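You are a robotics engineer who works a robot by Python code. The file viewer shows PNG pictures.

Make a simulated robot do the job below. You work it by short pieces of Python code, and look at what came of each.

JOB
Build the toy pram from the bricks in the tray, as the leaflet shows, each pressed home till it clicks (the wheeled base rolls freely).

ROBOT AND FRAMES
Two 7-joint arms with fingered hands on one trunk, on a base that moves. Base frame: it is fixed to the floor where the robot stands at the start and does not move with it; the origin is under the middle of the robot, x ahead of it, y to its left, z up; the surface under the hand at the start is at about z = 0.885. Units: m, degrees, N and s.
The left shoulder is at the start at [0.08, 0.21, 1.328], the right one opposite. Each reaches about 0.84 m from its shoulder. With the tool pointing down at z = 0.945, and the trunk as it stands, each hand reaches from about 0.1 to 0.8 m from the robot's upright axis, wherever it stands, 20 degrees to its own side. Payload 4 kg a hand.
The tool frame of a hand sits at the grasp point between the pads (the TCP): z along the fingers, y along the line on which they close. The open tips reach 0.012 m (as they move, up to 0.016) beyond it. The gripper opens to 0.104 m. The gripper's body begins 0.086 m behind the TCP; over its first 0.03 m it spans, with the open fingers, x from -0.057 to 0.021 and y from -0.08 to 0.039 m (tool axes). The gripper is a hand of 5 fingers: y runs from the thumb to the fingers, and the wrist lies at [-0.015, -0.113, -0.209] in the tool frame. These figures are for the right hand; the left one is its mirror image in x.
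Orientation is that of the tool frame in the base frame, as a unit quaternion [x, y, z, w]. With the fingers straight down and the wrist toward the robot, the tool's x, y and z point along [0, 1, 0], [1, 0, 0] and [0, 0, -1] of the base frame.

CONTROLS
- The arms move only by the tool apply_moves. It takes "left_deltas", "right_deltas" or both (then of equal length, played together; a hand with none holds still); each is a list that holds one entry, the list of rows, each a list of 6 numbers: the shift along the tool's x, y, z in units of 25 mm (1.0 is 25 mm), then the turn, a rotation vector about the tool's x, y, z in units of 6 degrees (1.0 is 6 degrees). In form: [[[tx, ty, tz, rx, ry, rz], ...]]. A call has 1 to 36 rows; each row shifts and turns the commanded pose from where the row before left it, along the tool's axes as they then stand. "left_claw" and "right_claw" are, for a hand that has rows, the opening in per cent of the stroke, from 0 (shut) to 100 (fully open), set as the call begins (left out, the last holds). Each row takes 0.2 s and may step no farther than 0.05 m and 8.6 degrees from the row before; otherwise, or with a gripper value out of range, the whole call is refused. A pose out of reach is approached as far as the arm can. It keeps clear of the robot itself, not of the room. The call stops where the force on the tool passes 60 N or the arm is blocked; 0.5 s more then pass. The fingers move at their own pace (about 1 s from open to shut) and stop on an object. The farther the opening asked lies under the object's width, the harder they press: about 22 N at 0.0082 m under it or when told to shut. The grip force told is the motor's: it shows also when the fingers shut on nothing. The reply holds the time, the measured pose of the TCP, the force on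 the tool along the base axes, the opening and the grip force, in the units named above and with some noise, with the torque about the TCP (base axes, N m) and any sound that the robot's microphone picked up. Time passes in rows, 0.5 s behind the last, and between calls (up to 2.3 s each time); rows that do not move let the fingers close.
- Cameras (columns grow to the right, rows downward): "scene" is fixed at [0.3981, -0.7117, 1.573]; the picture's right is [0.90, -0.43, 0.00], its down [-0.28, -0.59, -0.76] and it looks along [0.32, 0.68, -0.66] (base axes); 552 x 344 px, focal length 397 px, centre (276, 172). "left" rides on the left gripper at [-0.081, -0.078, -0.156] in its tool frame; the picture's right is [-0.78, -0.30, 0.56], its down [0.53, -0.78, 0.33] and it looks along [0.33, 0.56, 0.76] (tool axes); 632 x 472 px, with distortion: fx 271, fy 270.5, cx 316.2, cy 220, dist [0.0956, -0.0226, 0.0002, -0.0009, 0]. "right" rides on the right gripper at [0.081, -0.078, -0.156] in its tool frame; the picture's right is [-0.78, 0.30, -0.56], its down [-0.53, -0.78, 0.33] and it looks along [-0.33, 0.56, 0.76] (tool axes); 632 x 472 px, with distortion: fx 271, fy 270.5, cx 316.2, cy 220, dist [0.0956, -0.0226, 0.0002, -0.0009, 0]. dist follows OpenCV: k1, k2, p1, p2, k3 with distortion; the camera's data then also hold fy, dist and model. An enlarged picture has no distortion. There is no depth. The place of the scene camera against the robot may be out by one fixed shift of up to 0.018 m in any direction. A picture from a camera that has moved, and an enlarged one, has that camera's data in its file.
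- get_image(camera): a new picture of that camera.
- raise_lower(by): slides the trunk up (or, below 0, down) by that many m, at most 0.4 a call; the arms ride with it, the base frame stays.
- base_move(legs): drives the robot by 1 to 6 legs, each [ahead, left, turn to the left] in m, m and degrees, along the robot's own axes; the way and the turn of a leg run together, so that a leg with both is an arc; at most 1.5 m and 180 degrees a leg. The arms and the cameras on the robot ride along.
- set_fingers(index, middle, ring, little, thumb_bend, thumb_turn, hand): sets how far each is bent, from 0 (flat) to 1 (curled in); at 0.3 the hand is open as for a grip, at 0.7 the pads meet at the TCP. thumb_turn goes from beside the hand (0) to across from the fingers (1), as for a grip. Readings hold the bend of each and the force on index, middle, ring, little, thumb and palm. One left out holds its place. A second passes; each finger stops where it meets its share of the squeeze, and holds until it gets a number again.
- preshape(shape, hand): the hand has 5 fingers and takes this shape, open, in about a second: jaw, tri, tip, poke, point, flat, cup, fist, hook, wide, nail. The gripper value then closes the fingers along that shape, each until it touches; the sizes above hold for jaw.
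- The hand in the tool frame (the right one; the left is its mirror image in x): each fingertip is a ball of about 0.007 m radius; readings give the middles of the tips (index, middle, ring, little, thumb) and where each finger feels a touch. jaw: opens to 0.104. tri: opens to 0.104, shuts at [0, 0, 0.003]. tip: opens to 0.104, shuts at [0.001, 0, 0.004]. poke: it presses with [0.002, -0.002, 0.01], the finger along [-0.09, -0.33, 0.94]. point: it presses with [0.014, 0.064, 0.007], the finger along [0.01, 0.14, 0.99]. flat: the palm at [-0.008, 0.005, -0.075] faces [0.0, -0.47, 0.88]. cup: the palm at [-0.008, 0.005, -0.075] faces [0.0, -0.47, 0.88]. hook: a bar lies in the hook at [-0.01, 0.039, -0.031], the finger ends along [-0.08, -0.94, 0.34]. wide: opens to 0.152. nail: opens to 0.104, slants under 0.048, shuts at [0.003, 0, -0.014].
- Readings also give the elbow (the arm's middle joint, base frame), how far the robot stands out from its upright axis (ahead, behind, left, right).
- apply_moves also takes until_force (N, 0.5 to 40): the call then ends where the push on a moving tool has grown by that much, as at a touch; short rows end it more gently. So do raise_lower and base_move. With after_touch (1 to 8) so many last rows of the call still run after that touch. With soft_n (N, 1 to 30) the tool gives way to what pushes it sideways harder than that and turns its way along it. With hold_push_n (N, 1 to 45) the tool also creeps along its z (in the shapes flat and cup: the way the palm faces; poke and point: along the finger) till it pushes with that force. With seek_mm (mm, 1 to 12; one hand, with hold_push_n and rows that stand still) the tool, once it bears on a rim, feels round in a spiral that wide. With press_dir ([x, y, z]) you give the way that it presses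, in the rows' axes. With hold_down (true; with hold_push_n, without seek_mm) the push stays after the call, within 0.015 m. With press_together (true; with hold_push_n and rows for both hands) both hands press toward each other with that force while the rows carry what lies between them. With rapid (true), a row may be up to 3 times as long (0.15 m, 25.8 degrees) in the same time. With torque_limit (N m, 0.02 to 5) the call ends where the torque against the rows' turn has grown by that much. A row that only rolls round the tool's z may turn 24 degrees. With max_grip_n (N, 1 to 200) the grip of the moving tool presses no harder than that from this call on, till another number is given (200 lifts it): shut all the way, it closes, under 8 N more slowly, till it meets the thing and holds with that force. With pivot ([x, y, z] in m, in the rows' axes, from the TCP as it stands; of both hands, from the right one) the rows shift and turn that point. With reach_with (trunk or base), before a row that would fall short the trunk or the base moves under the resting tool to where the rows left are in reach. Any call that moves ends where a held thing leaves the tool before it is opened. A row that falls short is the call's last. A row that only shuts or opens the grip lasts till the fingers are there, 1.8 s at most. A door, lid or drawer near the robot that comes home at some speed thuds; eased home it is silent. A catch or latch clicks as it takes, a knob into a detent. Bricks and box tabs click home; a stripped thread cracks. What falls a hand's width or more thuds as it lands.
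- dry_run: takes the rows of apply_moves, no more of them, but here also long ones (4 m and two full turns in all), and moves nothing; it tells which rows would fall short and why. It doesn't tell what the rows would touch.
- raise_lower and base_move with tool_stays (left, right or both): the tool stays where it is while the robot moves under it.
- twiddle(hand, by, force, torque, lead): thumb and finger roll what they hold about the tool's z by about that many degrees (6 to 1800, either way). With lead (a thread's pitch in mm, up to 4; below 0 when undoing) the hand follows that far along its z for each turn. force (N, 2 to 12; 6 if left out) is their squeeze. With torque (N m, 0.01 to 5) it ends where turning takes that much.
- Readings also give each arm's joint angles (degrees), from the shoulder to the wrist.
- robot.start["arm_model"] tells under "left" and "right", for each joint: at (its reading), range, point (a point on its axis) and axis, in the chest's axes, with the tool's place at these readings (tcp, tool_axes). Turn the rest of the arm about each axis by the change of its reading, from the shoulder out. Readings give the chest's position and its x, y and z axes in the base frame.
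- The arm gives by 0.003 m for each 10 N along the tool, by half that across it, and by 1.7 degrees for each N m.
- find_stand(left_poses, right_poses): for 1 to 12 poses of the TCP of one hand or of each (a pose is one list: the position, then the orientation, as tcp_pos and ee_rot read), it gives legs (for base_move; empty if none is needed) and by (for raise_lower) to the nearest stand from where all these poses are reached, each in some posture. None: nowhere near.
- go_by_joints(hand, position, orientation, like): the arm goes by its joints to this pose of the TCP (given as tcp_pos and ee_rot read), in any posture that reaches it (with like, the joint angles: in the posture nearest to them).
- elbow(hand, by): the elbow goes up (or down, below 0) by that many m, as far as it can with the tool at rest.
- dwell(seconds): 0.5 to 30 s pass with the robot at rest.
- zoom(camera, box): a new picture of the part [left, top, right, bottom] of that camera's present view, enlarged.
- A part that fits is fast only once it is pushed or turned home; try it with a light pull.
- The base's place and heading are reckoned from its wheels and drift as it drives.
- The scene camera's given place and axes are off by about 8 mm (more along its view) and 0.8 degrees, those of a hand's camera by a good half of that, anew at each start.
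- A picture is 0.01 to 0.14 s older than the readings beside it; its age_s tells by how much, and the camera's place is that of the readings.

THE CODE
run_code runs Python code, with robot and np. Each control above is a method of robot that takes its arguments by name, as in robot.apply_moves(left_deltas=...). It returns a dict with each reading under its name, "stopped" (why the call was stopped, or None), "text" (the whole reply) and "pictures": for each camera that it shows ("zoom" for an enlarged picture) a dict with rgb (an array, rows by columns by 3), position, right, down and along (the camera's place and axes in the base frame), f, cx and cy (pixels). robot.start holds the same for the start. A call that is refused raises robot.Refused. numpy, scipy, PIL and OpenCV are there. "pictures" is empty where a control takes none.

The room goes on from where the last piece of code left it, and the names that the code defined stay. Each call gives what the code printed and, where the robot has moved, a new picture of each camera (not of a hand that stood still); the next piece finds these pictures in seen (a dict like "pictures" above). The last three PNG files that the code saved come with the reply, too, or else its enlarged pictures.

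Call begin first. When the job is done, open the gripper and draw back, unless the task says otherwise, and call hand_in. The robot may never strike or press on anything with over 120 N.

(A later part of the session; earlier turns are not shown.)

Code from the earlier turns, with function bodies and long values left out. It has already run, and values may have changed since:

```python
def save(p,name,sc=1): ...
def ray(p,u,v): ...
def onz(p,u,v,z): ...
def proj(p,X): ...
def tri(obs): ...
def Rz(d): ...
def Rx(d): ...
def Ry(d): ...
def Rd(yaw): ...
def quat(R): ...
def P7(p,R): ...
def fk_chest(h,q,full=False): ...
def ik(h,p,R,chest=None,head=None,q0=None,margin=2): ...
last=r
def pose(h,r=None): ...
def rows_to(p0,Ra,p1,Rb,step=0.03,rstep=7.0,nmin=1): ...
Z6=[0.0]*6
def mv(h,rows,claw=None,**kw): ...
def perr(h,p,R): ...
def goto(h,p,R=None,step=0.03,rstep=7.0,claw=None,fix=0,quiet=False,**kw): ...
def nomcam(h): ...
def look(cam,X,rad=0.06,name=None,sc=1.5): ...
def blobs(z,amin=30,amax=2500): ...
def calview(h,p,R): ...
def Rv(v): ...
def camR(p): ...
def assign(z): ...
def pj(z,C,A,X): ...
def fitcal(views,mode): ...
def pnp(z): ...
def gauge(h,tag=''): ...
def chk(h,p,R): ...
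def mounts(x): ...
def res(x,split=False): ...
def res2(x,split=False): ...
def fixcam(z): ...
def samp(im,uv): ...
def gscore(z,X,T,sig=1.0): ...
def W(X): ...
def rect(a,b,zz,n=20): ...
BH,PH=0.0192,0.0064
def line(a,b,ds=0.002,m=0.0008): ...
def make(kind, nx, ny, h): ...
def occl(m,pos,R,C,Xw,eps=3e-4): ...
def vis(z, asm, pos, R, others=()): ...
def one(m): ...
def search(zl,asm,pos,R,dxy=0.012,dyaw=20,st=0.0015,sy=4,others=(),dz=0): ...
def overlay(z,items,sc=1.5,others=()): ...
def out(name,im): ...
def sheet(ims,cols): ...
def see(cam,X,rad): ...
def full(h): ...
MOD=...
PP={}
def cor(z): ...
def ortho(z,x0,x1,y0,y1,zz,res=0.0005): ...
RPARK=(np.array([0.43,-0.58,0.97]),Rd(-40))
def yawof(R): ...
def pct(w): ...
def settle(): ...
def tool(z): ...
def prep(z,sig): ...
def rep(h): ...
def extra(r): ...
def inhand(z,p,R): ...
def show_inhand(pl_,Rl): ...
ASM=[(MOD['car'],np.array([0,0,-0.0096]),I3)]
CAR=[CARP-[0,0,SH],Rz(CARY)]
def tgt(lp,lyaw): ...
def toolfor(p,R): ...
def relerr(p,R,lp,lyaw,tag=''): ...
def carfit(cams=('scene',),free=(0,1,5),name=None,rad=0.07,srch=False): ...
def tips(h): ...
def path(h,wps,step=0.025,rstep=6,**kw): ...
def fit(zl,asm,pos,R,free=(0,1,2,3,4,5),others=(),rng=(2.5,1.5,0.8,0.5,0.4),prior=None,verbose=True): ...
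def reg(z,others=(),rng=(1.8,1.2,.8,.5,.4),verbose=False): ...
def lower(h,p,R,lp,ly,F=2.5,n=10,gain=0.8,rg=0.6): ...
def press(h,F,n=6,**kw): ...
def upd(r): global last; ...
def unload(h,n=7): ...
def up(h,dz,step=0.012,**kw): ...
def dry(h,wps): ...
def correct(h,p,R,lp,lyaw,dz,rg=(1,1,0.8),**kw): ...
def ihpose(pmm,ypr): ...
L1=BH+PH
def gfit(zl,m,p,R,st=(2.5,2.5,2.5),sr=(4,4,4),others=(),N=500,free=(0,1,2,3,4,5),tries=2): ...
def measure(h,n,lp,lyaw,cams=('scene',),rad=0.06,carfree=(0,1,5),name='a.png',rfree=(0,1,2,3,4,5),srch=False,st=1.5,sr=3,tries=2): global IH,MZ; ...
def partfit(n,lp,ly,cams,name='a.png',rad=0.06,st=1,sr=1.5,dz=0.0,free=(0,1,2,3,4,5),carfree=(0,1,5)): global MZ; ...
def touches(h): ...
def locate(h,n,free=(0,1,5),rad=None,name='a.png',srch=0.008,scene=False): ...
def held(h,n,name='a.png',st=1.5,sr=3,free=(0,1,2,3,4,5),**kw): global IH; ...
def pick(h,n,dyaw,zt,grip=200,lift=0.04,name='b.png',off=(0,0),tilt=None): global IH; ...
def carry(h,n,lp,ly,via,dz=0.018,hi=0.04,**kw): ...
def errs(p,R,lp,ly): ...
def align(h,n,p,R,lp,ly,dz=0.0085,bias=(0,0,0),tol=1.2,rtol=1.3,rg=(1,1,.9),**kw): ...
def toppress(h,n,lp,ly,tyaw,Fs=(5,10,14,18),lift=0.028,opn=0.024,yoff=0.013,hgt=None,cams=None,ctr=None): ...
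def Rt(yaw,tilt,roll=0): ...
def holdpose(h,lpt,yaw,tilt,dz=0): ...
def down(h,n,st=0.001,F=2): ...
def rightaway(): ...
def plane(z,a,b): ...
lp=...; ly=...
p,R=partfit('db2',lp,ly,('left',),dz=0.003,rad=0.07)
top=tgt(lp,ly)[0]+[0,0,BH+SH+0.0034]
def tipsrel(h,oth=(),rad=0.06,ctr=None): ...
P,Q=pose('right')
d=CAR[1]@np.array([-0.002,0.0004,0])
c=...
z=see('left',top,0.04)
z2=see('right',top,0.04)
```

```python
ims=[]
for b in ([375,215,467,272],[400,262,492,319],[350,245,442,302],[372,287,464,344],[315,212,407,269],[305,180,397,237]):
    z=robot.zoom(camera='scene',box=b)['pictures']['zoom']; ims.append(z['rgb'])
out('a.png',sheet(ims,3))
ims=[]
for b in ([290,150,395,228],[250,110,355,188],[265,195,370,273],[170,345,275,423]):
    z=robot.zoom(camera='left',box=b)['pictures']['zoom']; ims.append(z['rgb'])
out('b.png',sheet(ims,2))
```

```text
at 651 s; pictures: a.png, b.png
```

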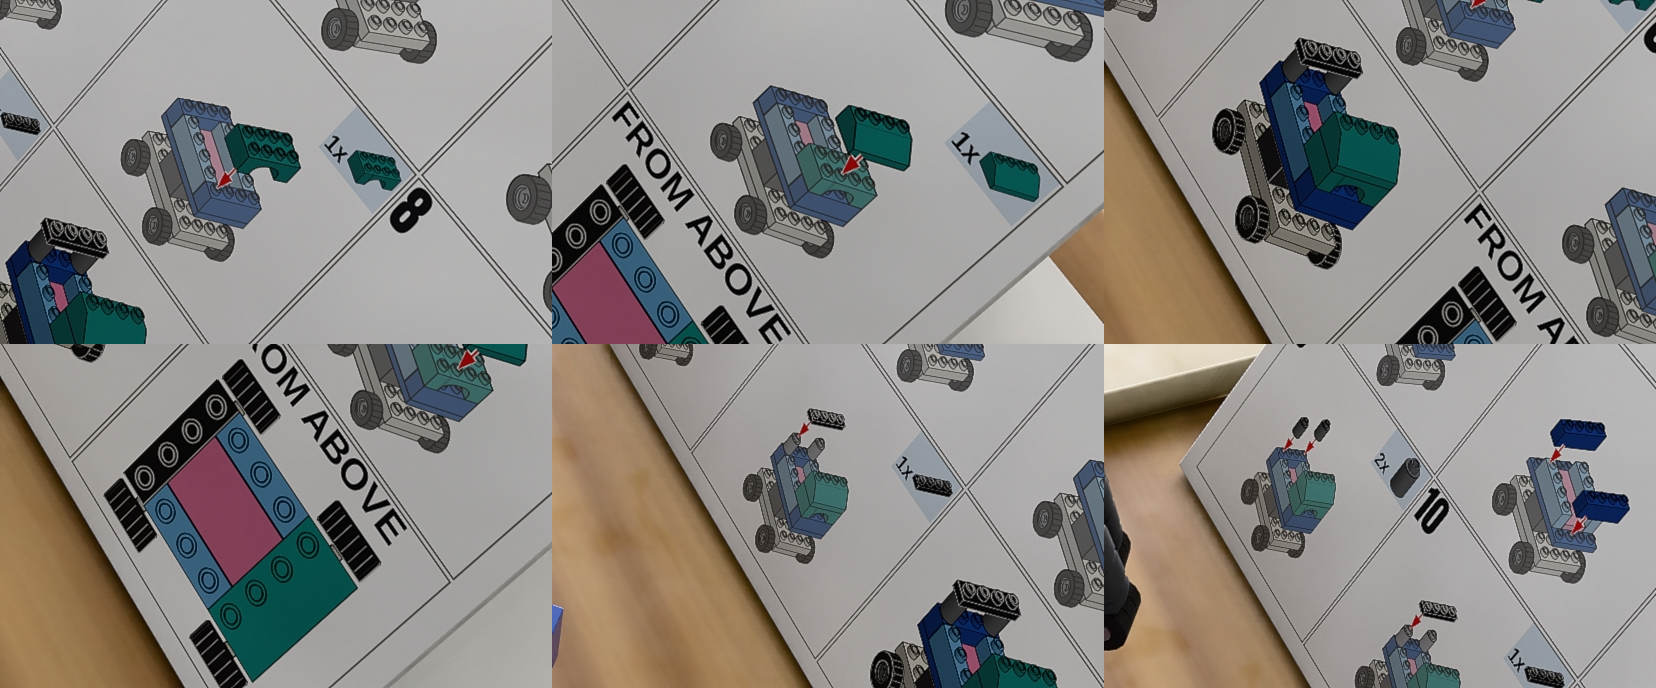

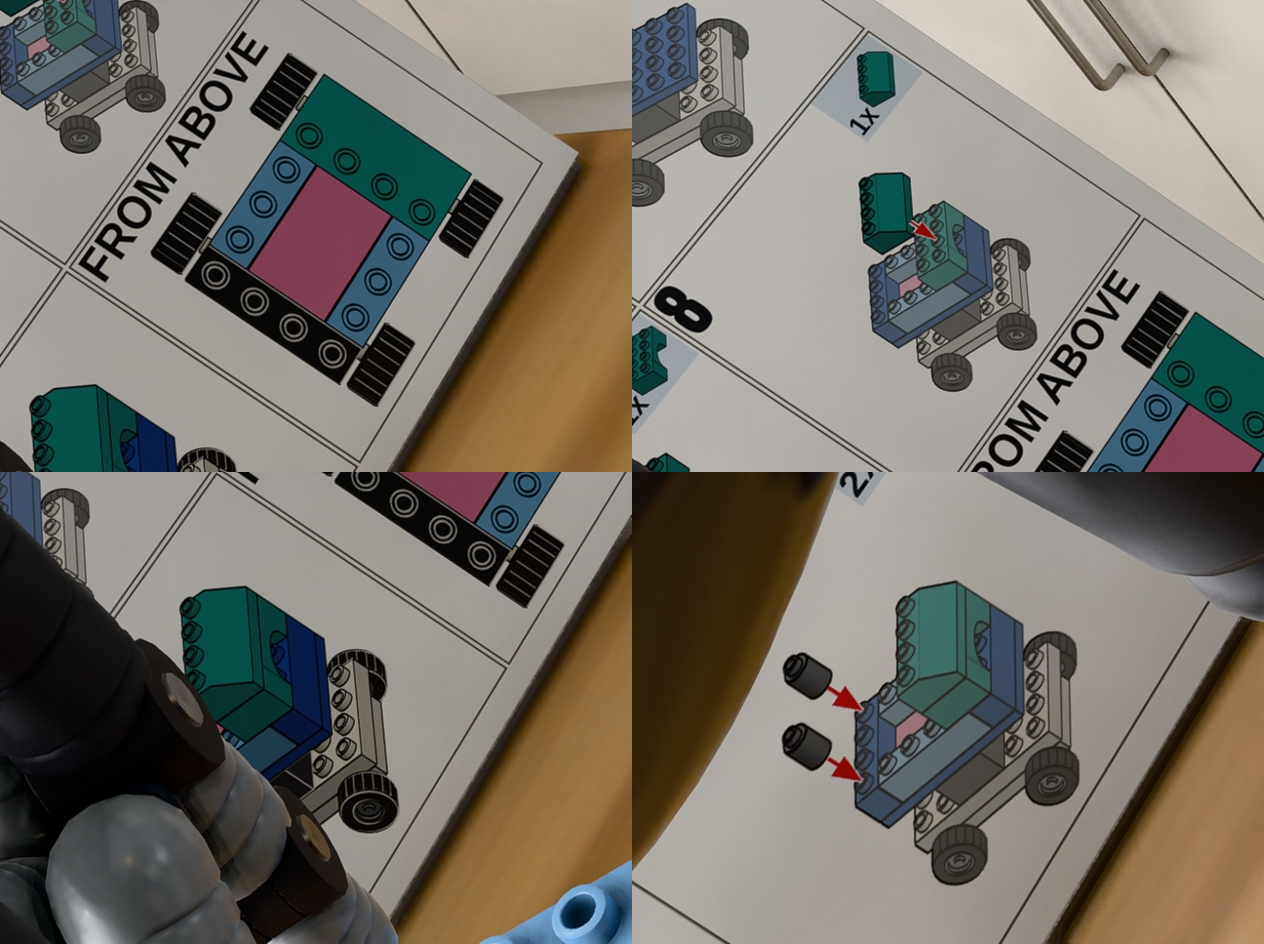

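```python
P,Q=pose('left')
path('left',[(P+[0,0.01,0.02],Q),([0.66,-0.18,1.04],Rd(-45))])
upd(robot.preshape(shape='tri',hand='left')); mv('left',[Z6]*3,claw=pct(0.082),max_grip_n=200)
pa,Ra=PP['arch']
path('left',[([0.69,-0.08,1.02],Rd(-42)),(np.r_[pa[:2],0.97],Rd(yawof(Ra)))])
p,R=locate('left','arch',scene=False); tips('left')
```

```text
left err [ 0.7 -1.1  0. ] [-0.2  0.2  0.4] elb [0.4702, 0.0575, 1.0134] q [-22.1, 43.9, -12.9, 95.0, 10.7, -100.4, 3.3] w 0.0 0.1
left err [-1.   0.9 -0.6] [-0.1 -0.2 -0. ] elb [0.4237, 0.1441, 0.9749] q [4.7, 28.6, -1.4, 100.7, 20.4, -96.4, -25.3] w 0.0816 0.1
  fit pos [725.01  41.75 887.9 ] ypr [-38.19   0.     0.  ] inl 241/340 mad 0.109
   moved by [ 0.   0.7 -0.8]
  in hand mm [ 0.07  0.05 81.85] ypr [ 0.04  0.13 -0.07]
   z 0.9699 F 0.5 w 0.0816 [(0, [-8.5, 47.6, 4.4], None, 0.0), (1, [8.2, 48.2, 3.9], None, 0.0), (4, [0.5, -48.8, 3.0], None, 0.1)]
at 658 s; pictures: scene, left, a.png
```

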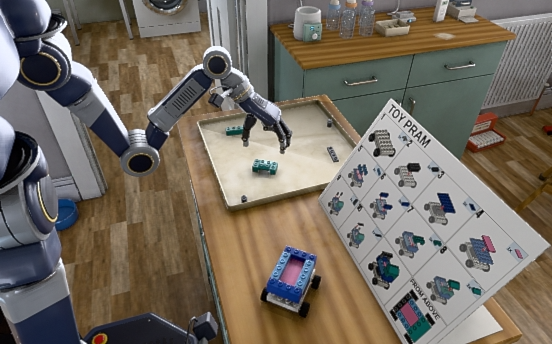

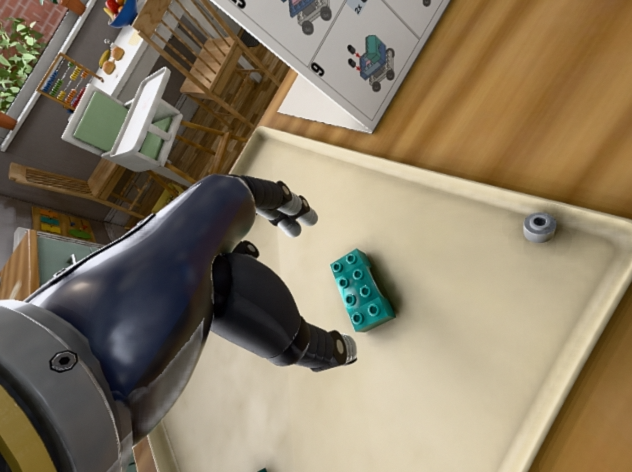

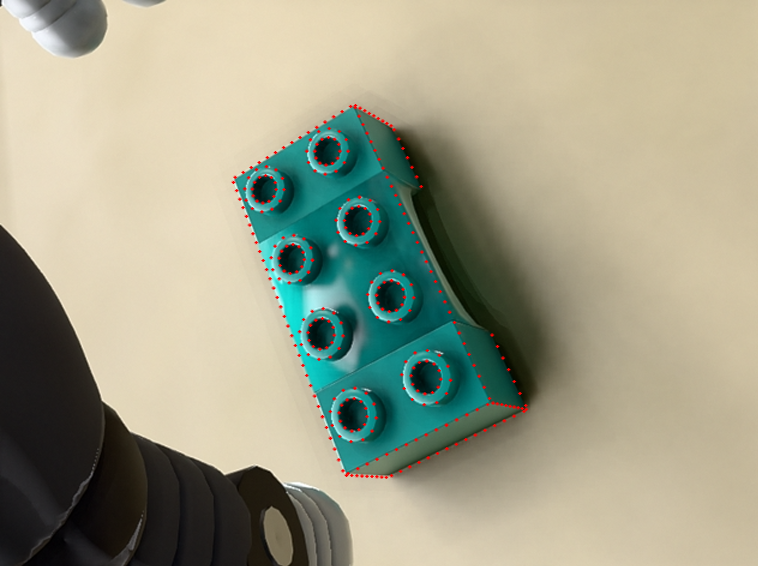

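```python
mv('left',[Z6]*2,claw=pct(0.078))
print(pick('left','arch',0,0.0155))
```

```text
fit pos [725.47  42.29 887.9 ] ypr [-38.22   0.     0.  ] inl 232/340 mad 0.103
   moved by [0.5 0.5 0. ]
  in hand mm [-1.38 -0.87 35.  ] ypr [ 0.09  0.06 -0.  ]
  fit pos [726.31  42.01 887.9 ] ypr [-38.21   0.     0.  ] inl 240/340 mad 0.102
   moved by [ 0.8 -0.3  0. ]
  in hand mm [ 0.36 -0.28 16.48] ypr [ 0.1   0.08 -0.04]
   z 0.9052 F -0.2 w 0.0776 [(0, [-9.0, 45.2, 4.1], None, 0.0), (1, [9.1, 45.3, 3.0], None, 0.0), (4, [0.1, -46.0, 3.3], None, 0.1)]
left tcp [0.7269, 0.0409, 0.9053] F [0.1, 0.5, 0.5] mF [0.2, -0.05, 0.15] M [-0.01, -0.02, 0.03] w 0.0558 grip 21.8 ff [10.8, 10.5, 0.0, 0.0, 21.4, 0.0] tips [[-9.2, 34.1, 3.9], [8.4, 34.9, 3.7], [0.4, -37.9, 3.2]]
   gfit scores [np.float64(4.56), np.float64(4.56)] spread [np.float64(0.01)]
  fit pos [725.71  43.06 927.8 ] ypr [-39.54  -0.13   0.74] inl 241/340 mad 0.072
  in hand mm [ 0.85 -1.34 17.18] ypr [-1.24 -0.03  0.7 ]
   z 0.9444 F -0.3 w 0.0558 [(0, [-9.2, 34.1, 3.9], [0.2, -3.9, 0.3], 10.7), (1, [8.4, 34.9, 3.7], [-0.4, -5.1, 0.7], 10.5), (4, [0.4, -37.9, 3.2], [-0.8, 4.0, -0.1], 21.3)]
True
at 668 s; pictures: scene, left, b.png
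```

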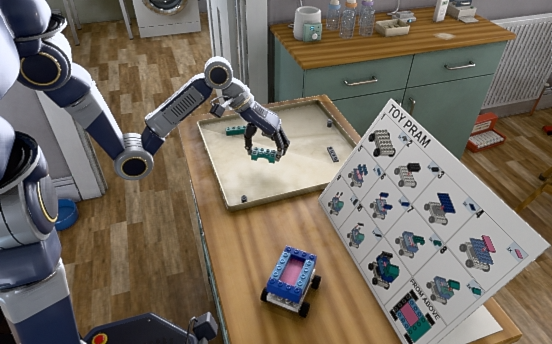

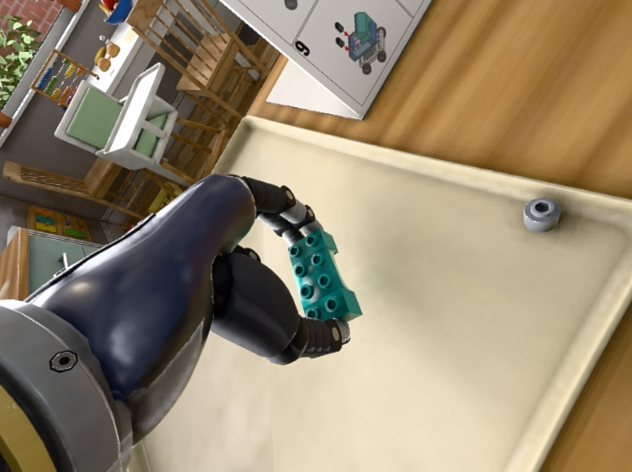

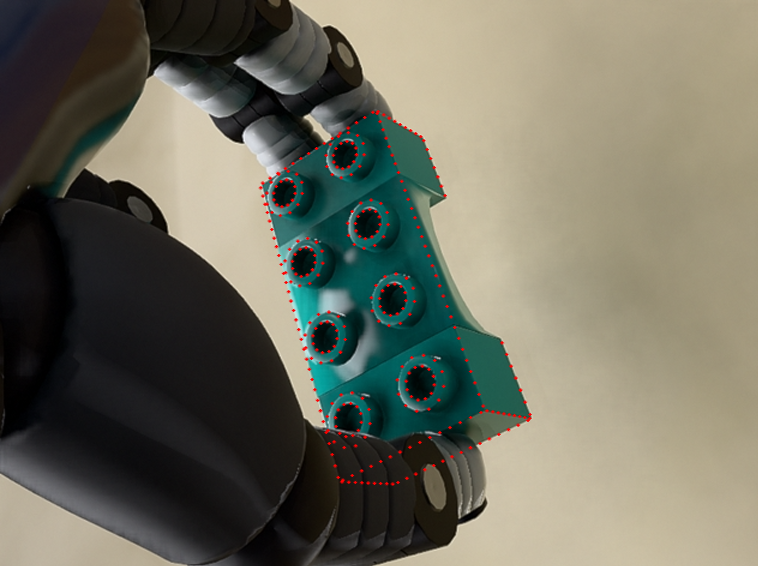

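```python
lp=np.array([0.032,0,L1+BH]); ly=-90
P,Q=pose('left')
p,R=carry('left','arch',lp,ly,[(np.r_[P[:2],1.0],Q),([0.68,-0.12,1.03],Rd(-45))],dz=0.018,hi=0.045,rad=0.065)
```

```text
left err [ 0.8 -0.   1.7] [-0.2 -0.3  0.1] elb [0.4619, 0.0128, 1.0341] q [-33.4, 48.4, -17.2, 75.4, 7.5, -84.8, 11.5] w 0.0555 22.1
car  fit pos [ 616.92 -319.65  916.45] ypr [40.81  0.    0.  ] inl 544/856 mad 0.127
reg  fit pos [ 617.58 -320.54  915.93] ypr [40.59 -0.01 -0.03] inl 616/1031 mad 0.130
   gfit scores [np.float64(9.47), np.float64(9.47)] spread [np.float64(0.02)]
  fit pos [ 640.94 -298.13  980.82] ypr [-49.02  -0.31  -0.01] inl 408/678 mad 0.112
   joint err uvz [ 0.25  0.59 19.57] rot [-0.31  0.01  0.16]
  in hand mm [ 0.76 -1.44 17.07] ypr [-1.34  0.02  0.56]
at 673 s; pictures: scene, left, a.png
```

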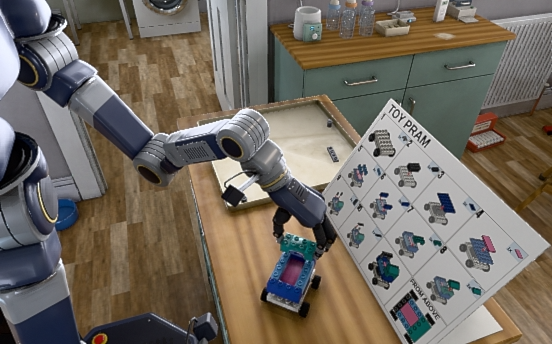

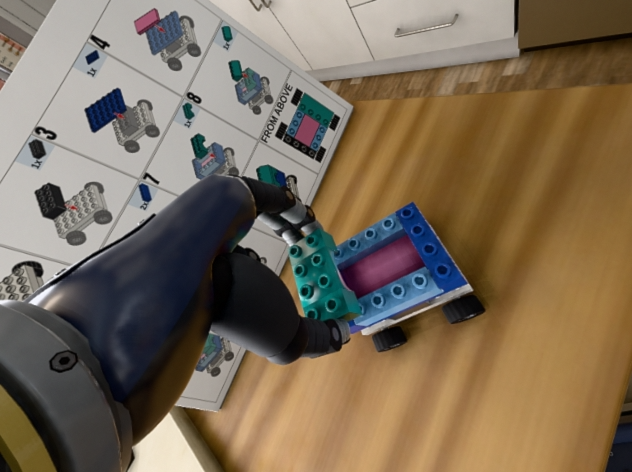

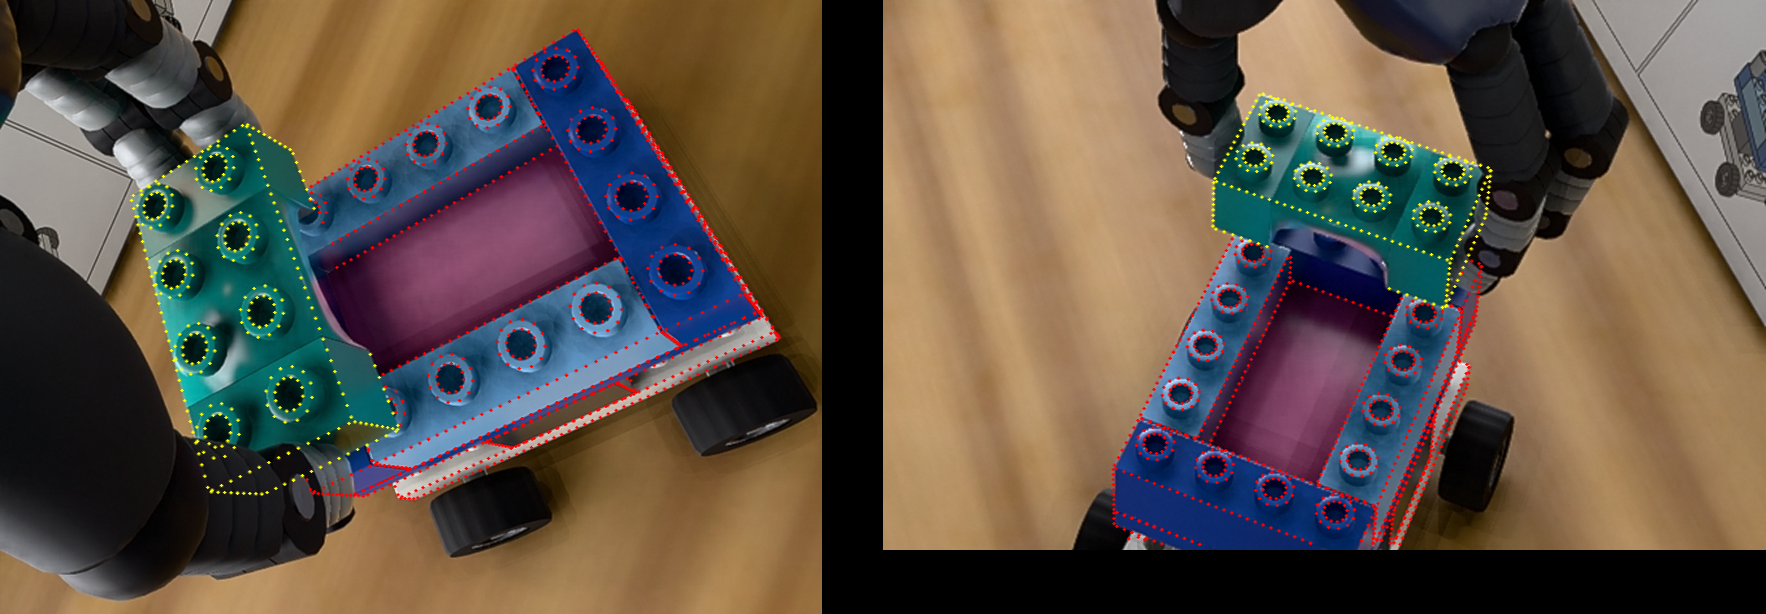

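```python
p,R,ok=align('left','arch',p,R,lp,ly,dz=0.0085,rad=0.065); print(ok)
if ok:
    r=lower('left',p,R,lp,ly,F=2.0,n=8); rep('left')
    p,R=measure('left','arch',lp,ly,st=1.5,sr=2,rad=0.065,name='b.png'); rep('left')
```

```text
move [  0.25  -0.68 -11.08] [ 0.24  0.19 -0.15]
car  fit pos [ 616.85 -319.7   916.45] ypr [40.83  0.    0.  ] inl 473/776 mad 0.130
reg  fit pos [ 617.49 -319.79  915.07] ypr [40.64  0.02 -0.03] inl 602/1000 mad 0.129
   gfit scores [np.float64(9.35), np.float64(9.35)] spread [np.float64(0.02)]
  fit pos [ 640.67 -298.91  970.37] ypr [-48.81   0.62  -0.38] inl 428/680 mad 0.087
   joint err uvz [-0.38  0.16  9.12] rot [0.62 0.39 0.37]
  in hand mm [ 0.49 -1.82 16.63] ypr [-1.12  0.42  0.42]
True
STOPPED stopped in row 8 (left hand): the force on the tool changed by as much as was asked; the commanded pose now lies on the row's line, as far along as the tool got
left tcp [0.6421, -0.3015, 0.9826] F [0.4, 0.6, 0.0] mF None M [-0.01, -0.04, -0.06] w 0.0555 grip 22.5 ff [10.8, 10.4, 0.0, 0.0, 21.5, 0.0] tips [[-9.2, 34.1, 3.9], [8.4, 34.9, 3.7], [0.4, -37.9, 3.2]]
car  fit pos [ 616.31 -319.91  916.45] ypr [40.65  0.    0.  ] inl 461/765 mad 0.125
reg  fit pos [ 616.92 -320.28  916.69] ypr [40.45  0.01 -0.04] inl 608/997 mad 0.121
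   gfit scores [np.float64(9.25), np.float64(9.25)] spread [np.float64(0.01)]
  fit pos [ 641.17 -298.88  964.64] ypr [-49.58  -0.44   0.27] inl 414/680 mad 0.106
   joint err uvz [ 0.56 -0.24  3.39] rot [-0.45 -0.27 -0.23]
  in hand mm [ 0.9  -1.31 17.32] ypr [-1.38 -0.21  0.82]
left tcp [0.6421, -0.3015, 0.9826] F [1.0, -0.8, -0.3] mF [0.07, 0.54, -0.09] M [-0.01, 0.02, -0.01] w 0.0555 grip 21.9 ff [10.8, 10.6, 0.1, 0.0, 21.5, 0.0] tips [[-9.2, 34.1, 3.9], [8.4, 34.9, 3.7], [0.4, -37.9, 3.2]]
at 677 s; pictures: scene, left, a.png, b.png
```

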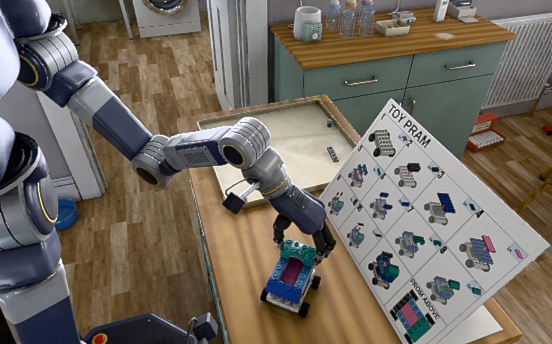

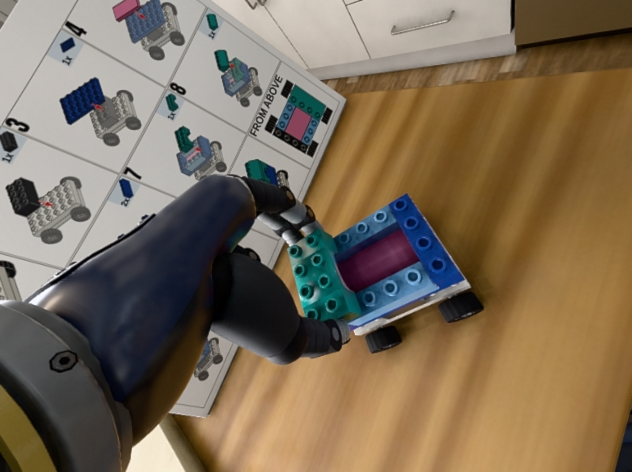

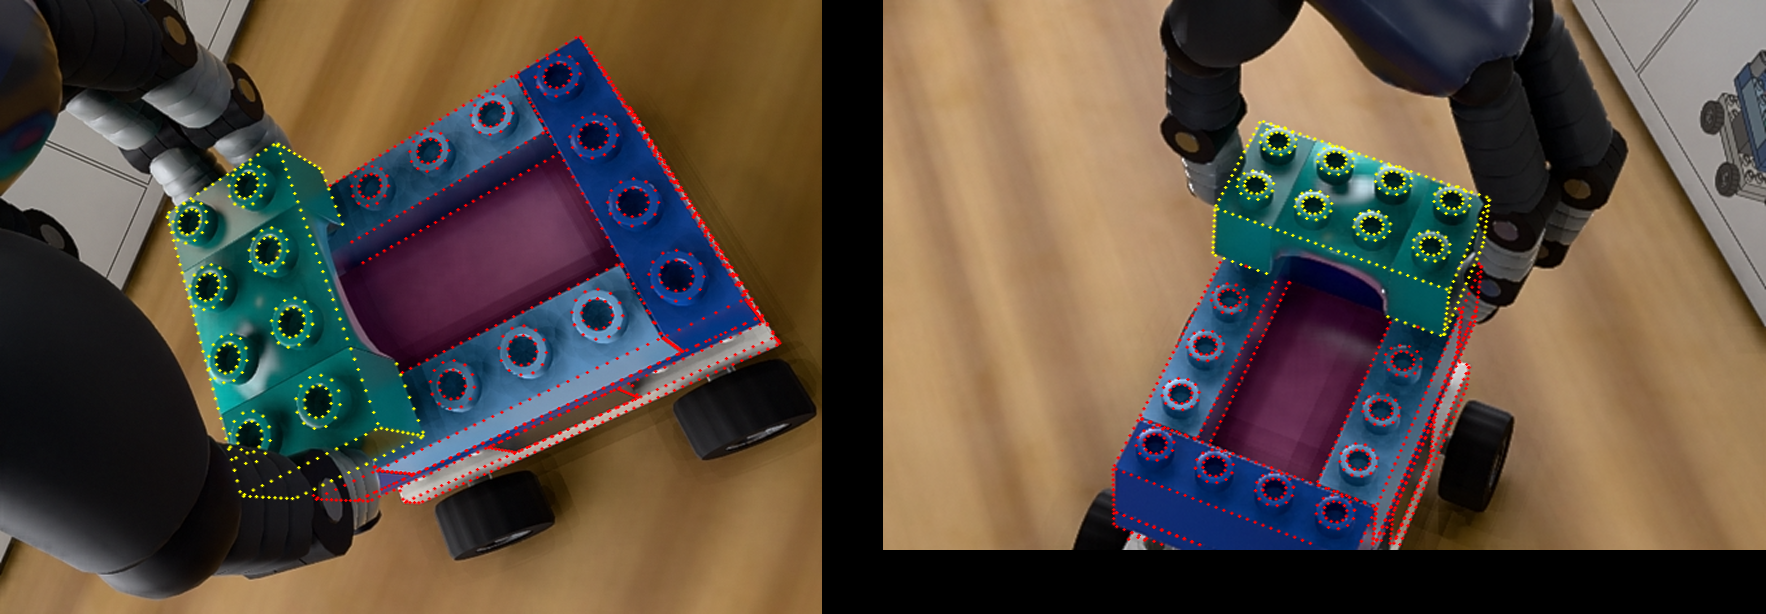

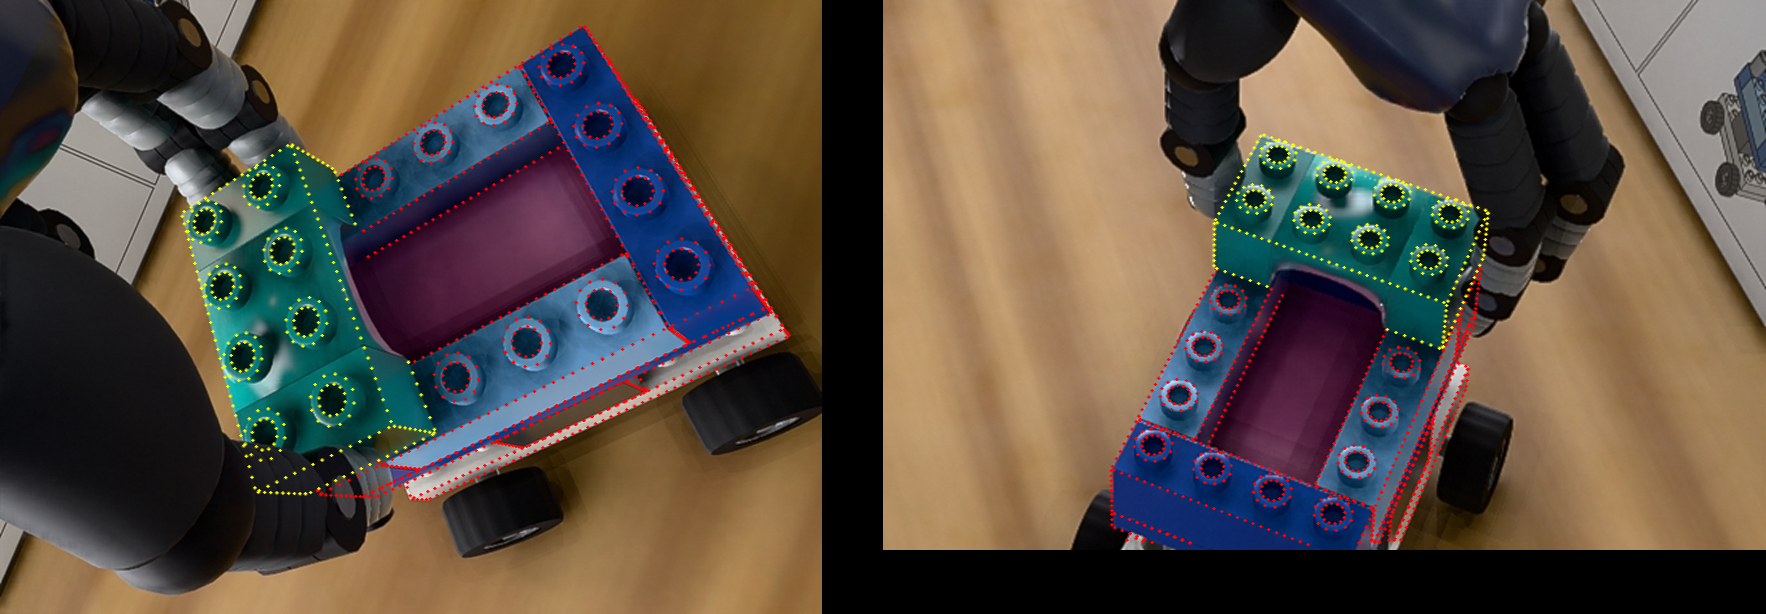

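```python
upd(robot.preshape(shape='poke',hand='right'))
def rhold(u=-0.016,F=5):
    Ph,Qh=holdpose('right',[u,0,L1+PH],0,24)
    path('right',[([0.47,-0.55,1.01],Rt(-10,10)),([0.53,-0.42,1.03],Qh),(Ph+[0,0,0.045],Qh),(Ph+[0,0,0.028],Qh)])
    tipsrel('right',[(MOD[HN],*tgt(lp,ly))])
    goto('right',Ph+[0,0,0.005],Qh,step=0.008,until_force=3)
    down('right',12); touches('right'); press('right',F,hold_down=True); touches('right')
HN='arch'; rhold(); rep('left')
p,R=measure('left','arch',lp,ly,cams=('right',),st=1,sr=2,rad=0.065,name='b.png')
```

```text
right err [ 1.7 -0.2 -0.5] [0.1 0.  0.1] elb [0.2455, -0.3553, 0.9615] q [68.8, 19.6, -40.9, 106.9, 70.3, -89.9, -53.7] w 0.0 0.0
  fit pos [ 617.43 -320.04  916.06] ypr [40.63 -0.08  0.04] inl 542/1041 mad 0.120
  tips uvz cam [[-23.9, 2.3, 66.3], [-45.1, -9.9, 110.4], [-42.1, 4.8, 104.3]] kin [[-24.0, 1.1, 66.2], [-45.2, -11.1, 110.2], [-42.2, 3.6, 104.1]]
right err mm [-0.2  0.1 -1.1] deg [0.14 0.03 0.07] F [-0.2, -0.5, 0.0] elb [0.2435, -0.3344, 0.9551] q [69.8, 16.0, -41.1, 105.2, 68.5, -89.5, -58.6]
STOPPED stopped in row 7 (right hand): the force on the tool changed by as much as was asked; the commanded pose now lies on the row's line, as far along as the tool got
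   touches uvz [[-22.2, 1.2, 32.5], None, None, None, None]
right tcp [0.5989, -0.3366, 0.9574] F [1.4, 0.6, 5.2] mF [0.14, -0.08, 5.07] M [0.03, -0.05, -0.03] w 0.0 grip 0.1 ff [5.1, 0.1, 0.0, 0.1, 0.1, 0.1] tips [[1.8, 1.6, 2.3], [-8.8, -3.0, -47.0], [5.9, -2.8, -40.2]]
   touches uvz [[-16.6, 3.2, 32.9], None, None, None, None]
left tcp [0.6418, -0.3018, 0.9828] F [-0.1, -2.0, -0.5] mF [0.48, -0.26, -0.21] M [0.01, -0.05, 0.02] w 0.0555 grip 22.0 ff [11.6, 10.1, 0.0, 0.0, 21.1, 0.1] tips [[-9.2, 34.1, 3.9], [9.2, 35.4, 4.6], [1.1, -38.2, 3.5]]
car  fit pos [ 616.57 -320.92  916.45] ypr [40.37  0.    0.  ] inl 400/997 mad 0.145
reg  fit pos [ 616.58 -320.93  916.42] ypr [40.36 -0.   -0.02] inl 401/997 mad 0.141
  fit pos [ 616.99 -320.82  916.62] ypr [40.41 -0.05  0.05] inl 466/987 mad 0.119
   gfit scores [np.float64(8.53), np.float64(8.53)] spread [np.float64(0.02)]
  fit pos [ 641.5  -299.82  965.14] ypr [-49.58  -0.27  -1.79] inl 350/657 mad 0.091
   joint err uvz [ 0.67 -0.07  3.89] rot [-0.27  1.79  0.05]
  in hand mm [ 1.03 -1.19 17.29] ypr [-1.26 -0.02 -1.2 ]
at 689 s; pictures: scene, right, b.png
```

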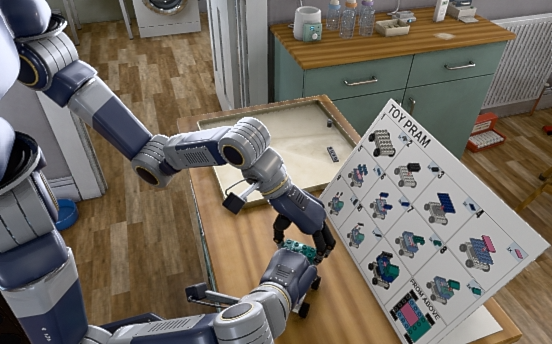

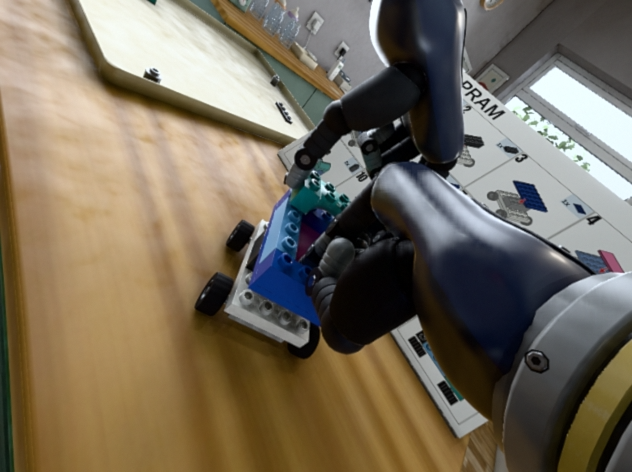

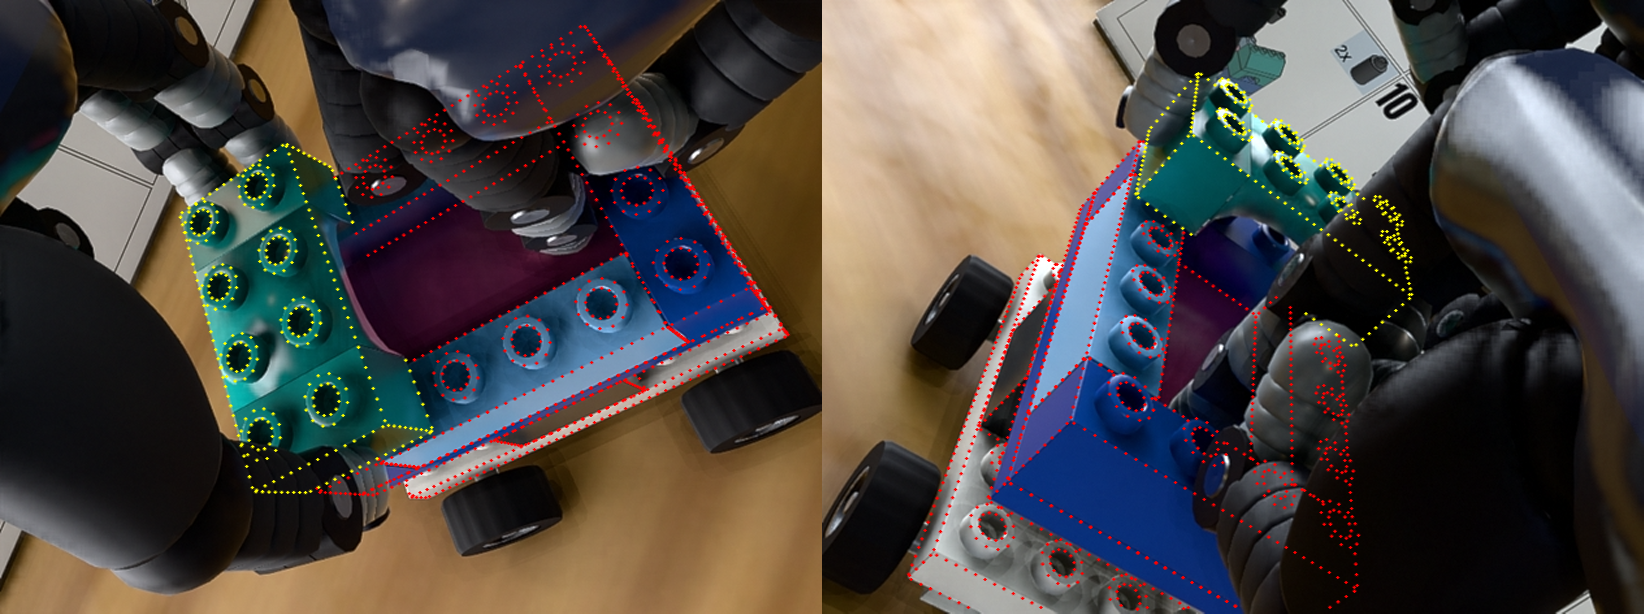

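```python
P,Q=pose('left'); d=CAR[1]@np.array([-0.0006,0,0]); mv('left',[[float(x) for x in np.r_[Q.T@d/0.025,0,0,0]]])
c=press('left',4); p,R=measure('left','arch',lp,ly,cams=('right',),st=1,sr=2,rad=0.065,name='a.png'); e,a=errs(p,R,lp,ly)
if np.hypot(*e[:2])<0.8 and e[2]<3.7:
    for F in (8,12,16,20):
        c=press('left',F)
        if c: break
    p,R=measure('left','arch',lp,ly,cams=('right',),st=1.5,sr=2,rad=0.065,name='b.png')
print(c)
```

```text
left tcp [0.642, -0.3018, 0.9821] F [-1.0, 2.1, 4.5] mF [-0.83, 0.34, 3.18] M [0.05, 0.03, 0.0] w 0.0556 grip 22.0 ff [11.2, 9.4, 0.0, 0.0, 22.0, 0.0] tips [[-9.2, 34.1, 3.9], [8.5, 34.0, 3.6], [1.1, -38.2, 3.5]]
car  fit pos [ 616.96 -320.72  916.45] ypr [40.27  0.    0.  ] inl 394/1001 mad 0.139
reg  fit pos [ 617.02 -320.75  916.22] ypr [40.27  0.02 -0.02] inl 394/1001 mad 0.135
  fit pos [ 617.31 -320.94  916.34] ypr [40.38 -0.04  0.02] inl 455/986 mad 0.125
   gfit scores [np.float64(8.36), np.float64(8.36)] spread [np.float64(0.0)]
  fit pos [ 641.94 -299.71  964.62] ypr [-49.65  -0.25  -0.28] inl 352/657 mad 0.092
   joint err uvz [ 0.64 -0.12  3.37] rot [-0.25  0.28  0.08]
  in hand mm [ 1.26 -1.37 16.96] ypr [-1.24  0.09  0.28]
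left tcp [0.6406, -0.3027, 0.9792] F [-2.5, 0.0, 8.5] mF [-1.66, 0.38, 6.95] M [0.05, 0.09, -0.07] w 0.0552 grip 21.7 ff [10.8, 9.5, 0.0, 0.0, 22.2, 0.0] tips [[-9.2, 34.1, 3.9], [8.5, 34.0, 3.6], [0.1, -38.9, 3.1]]
left tcp [0.6409, -0.3017, 0.9767] F [-1.0, -1.0, 10.7] mF [-2.17, -0.83, 9.98] M [0.03, 0.09, -0.02] w 0.0551 grip 21.5 ff [11.1, 10.0, 0.0, 0.0, 22.0, 0.0] tips [[-9.2, 34.1, 3.9], [8.5, 34.0, 3.6], [0.1, -38.9, 3.1]]
  **  697.2 heard: click
>> heard: click
left tcp [0.6401, -0.3032, 0.9758] F [-2.8, -1.0, 15.7] mF [-2.91, -0.9, 14.53] M [0.1, 0.08, -0.03] w 0.055 grip 21.9 ff [10.5, 10.1, 0.0, 0.1, 22.2, 0.0] tips [[-9.2, 34.1, 3.9], [8.5, 34.0, 3.6], [0.1, -38.9, 3.1]]
car  fit pos [ 616.48 -320.24  916.45] ypr [40.61  0.    0.  ] inl 240/992 mad 0.116
reg  fit pos [ 616.64 -320.23  915.94] ypr [40.6   0.    0.02] inl 237/992 mad 0.102
  fit pos [ 616.24 -321.67  916.22] ypr [40.57 -0.03  0.06] inl 415/950 mad 0.137
   gfit scores [np.float64(7.62), np.float64(7.61)] spread [np.float64(0.02)]
  fit pos [ 635.58 -301.51  963.49] ypr [-48.86   1.02  -1.55] inl 244/642 mad 0.137
   joint err uvz [-5.31  1.79  2.24] rot [1.01 1.55 0.54]
  in hand mm [-2.   -4.15 12.15] ypr [-0.28  1.76 -0.77]
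True
at 698 s; pictures: scene, left, a.png, b.png
```

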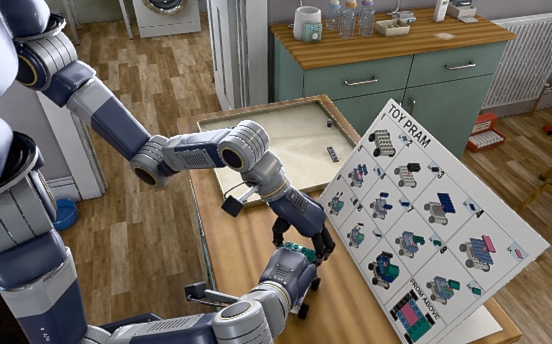

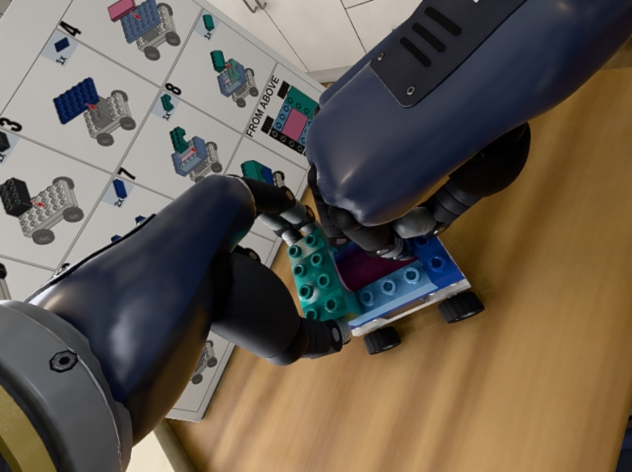

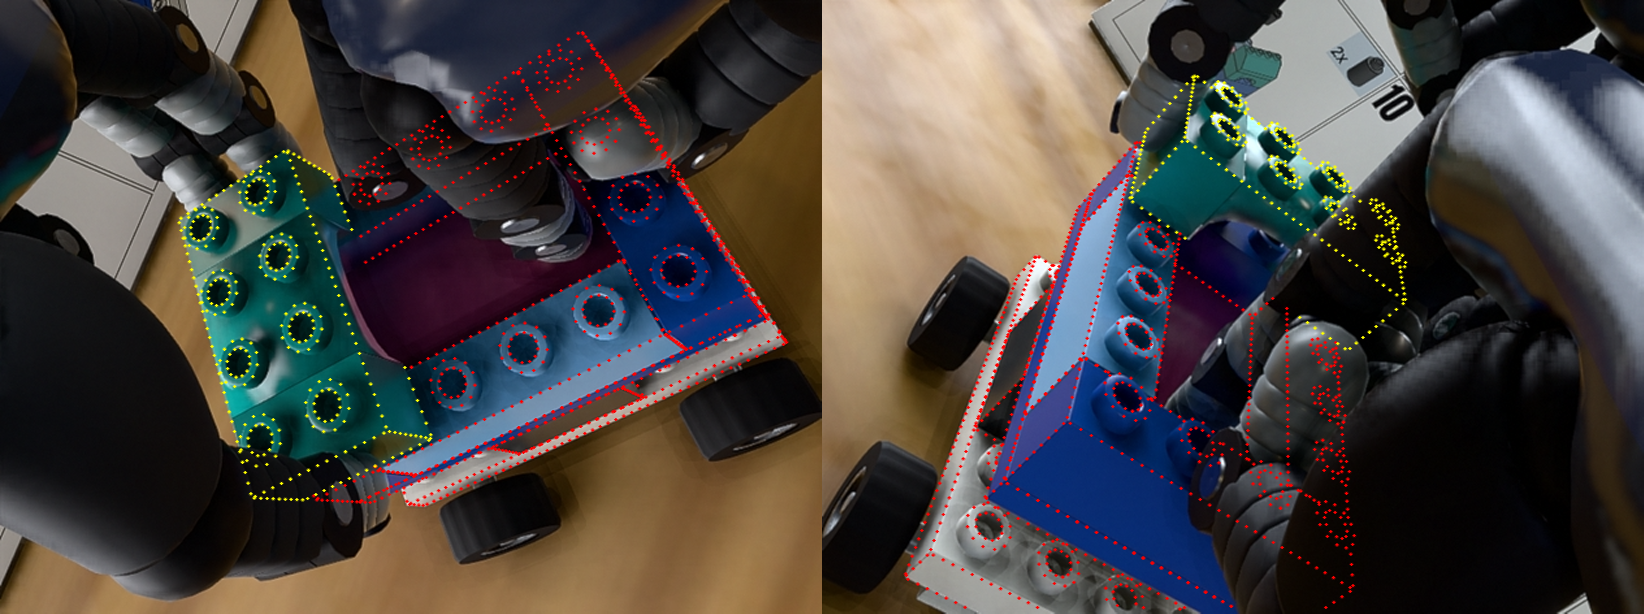

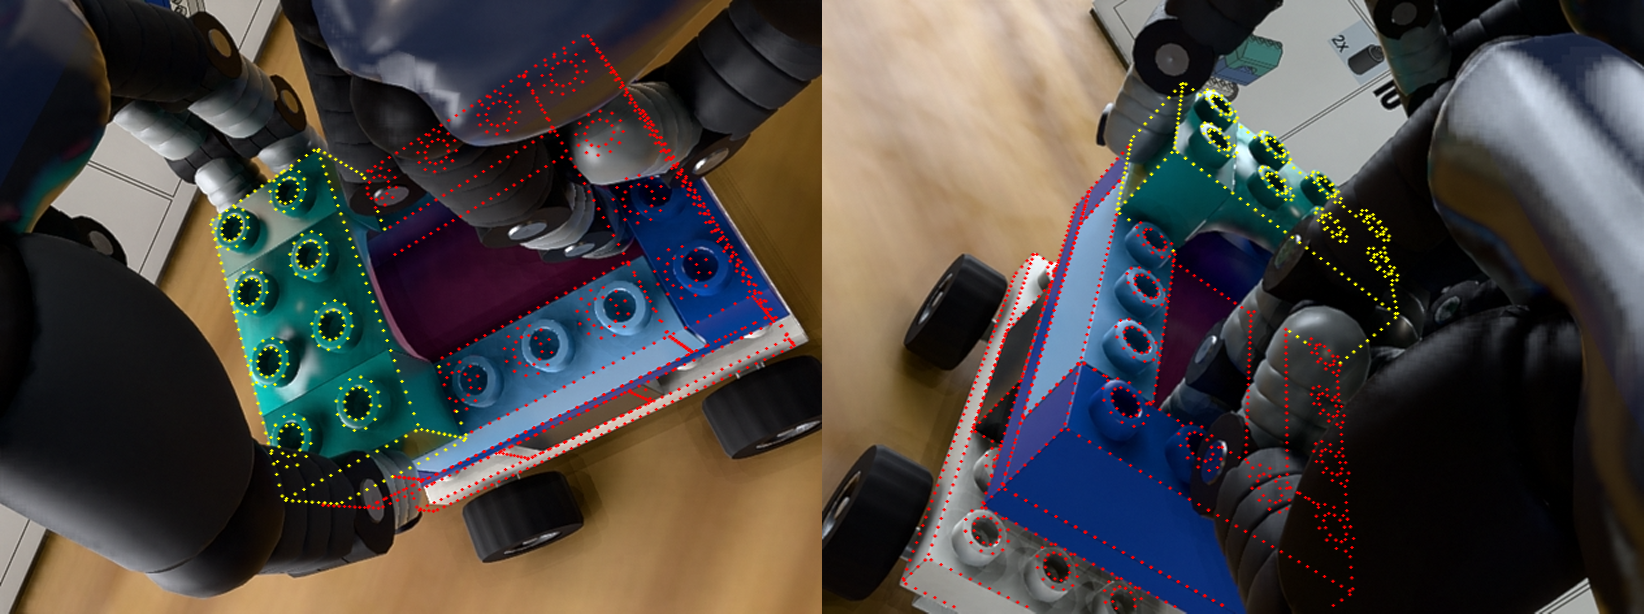

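```python
unload('left'); mv('left',[Z6]*3,claw=pct(0.068)); mv('left',[Z6]*2,claw=pct(0.08)); tips('left'); up('left',0.05)
rightaway()
carfit(('scene',),srch=True)
p,R=partfit('arch',lp,ly,('scene','left'),rad=0.07)
```

```text
left tcp [0.6399, -0.3031, 0.9762] F [-1.7, -3.5, 3.0] mF [-1.97, -2.37, 3.93] M [-0.04, -0.06, -0.02] w 0.0525 grip 21.7 ff [11.5, 10.5, 0.0, 0.0, 21.0, 0.0] tips [[-9.2, 34.1, 3.9], [8.5, 34.0, 3.6], [0.1, -38.9, 3.1]]
   z 0.9773 F 0.0 w 0.0792 [(0, [-7.7, 46.9, 4.0], None, 0.1), (1, [9.8, 47.2, 4.5], None, 0.1), (4, [0.1, -47.8, 3.0], None, 0.0)]
right tcp [0.5986, -0.3357, 0.9594] F [-0.1, 1.3, 1.5] mF [-0.23, 0.08, 2.79] M [-0.03, 0.01, -0.02] w 0.0 grip 0.1 ff [2.0, 0.1, 0.1, 0.1, 0.1, 0.1] tips [[2.5, -5.0, -0.1], [-8.8, -3.0, -47.0], [5.9, -2.8, -40.2]]
right err [-0.3  0.1 -1.5] [ 0.  -0.1  0.3] elb [0.2214, -0.3441, 0.9583] q [88.4, 19.2, -30.0, 117.6, 24.5, -97.8, -13.6] w 0.0 0.1
  fit pos [ 611.69 -324.11  916.45] ypr [40.66  0.    0.  ] inl 614/1279 mad 0.125
car  fit pos [ 611.69 -324.11  916.45] ypr [40.7  0.   0. ] inl 522/767 mad 0.107
   gfit scores [np.float64(10.47)] spread []
  fit pos [ 636.36 -303.05  960.99] ypr [-49.4   -0.18  -0.12] inl 426/637 mad 0.100
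    err uvz [ 0.43 -0.13 -0.26] rot [-0.18  0.12 -0.1 ]
at 712 s; pictures: scene, right, left, a.png
```

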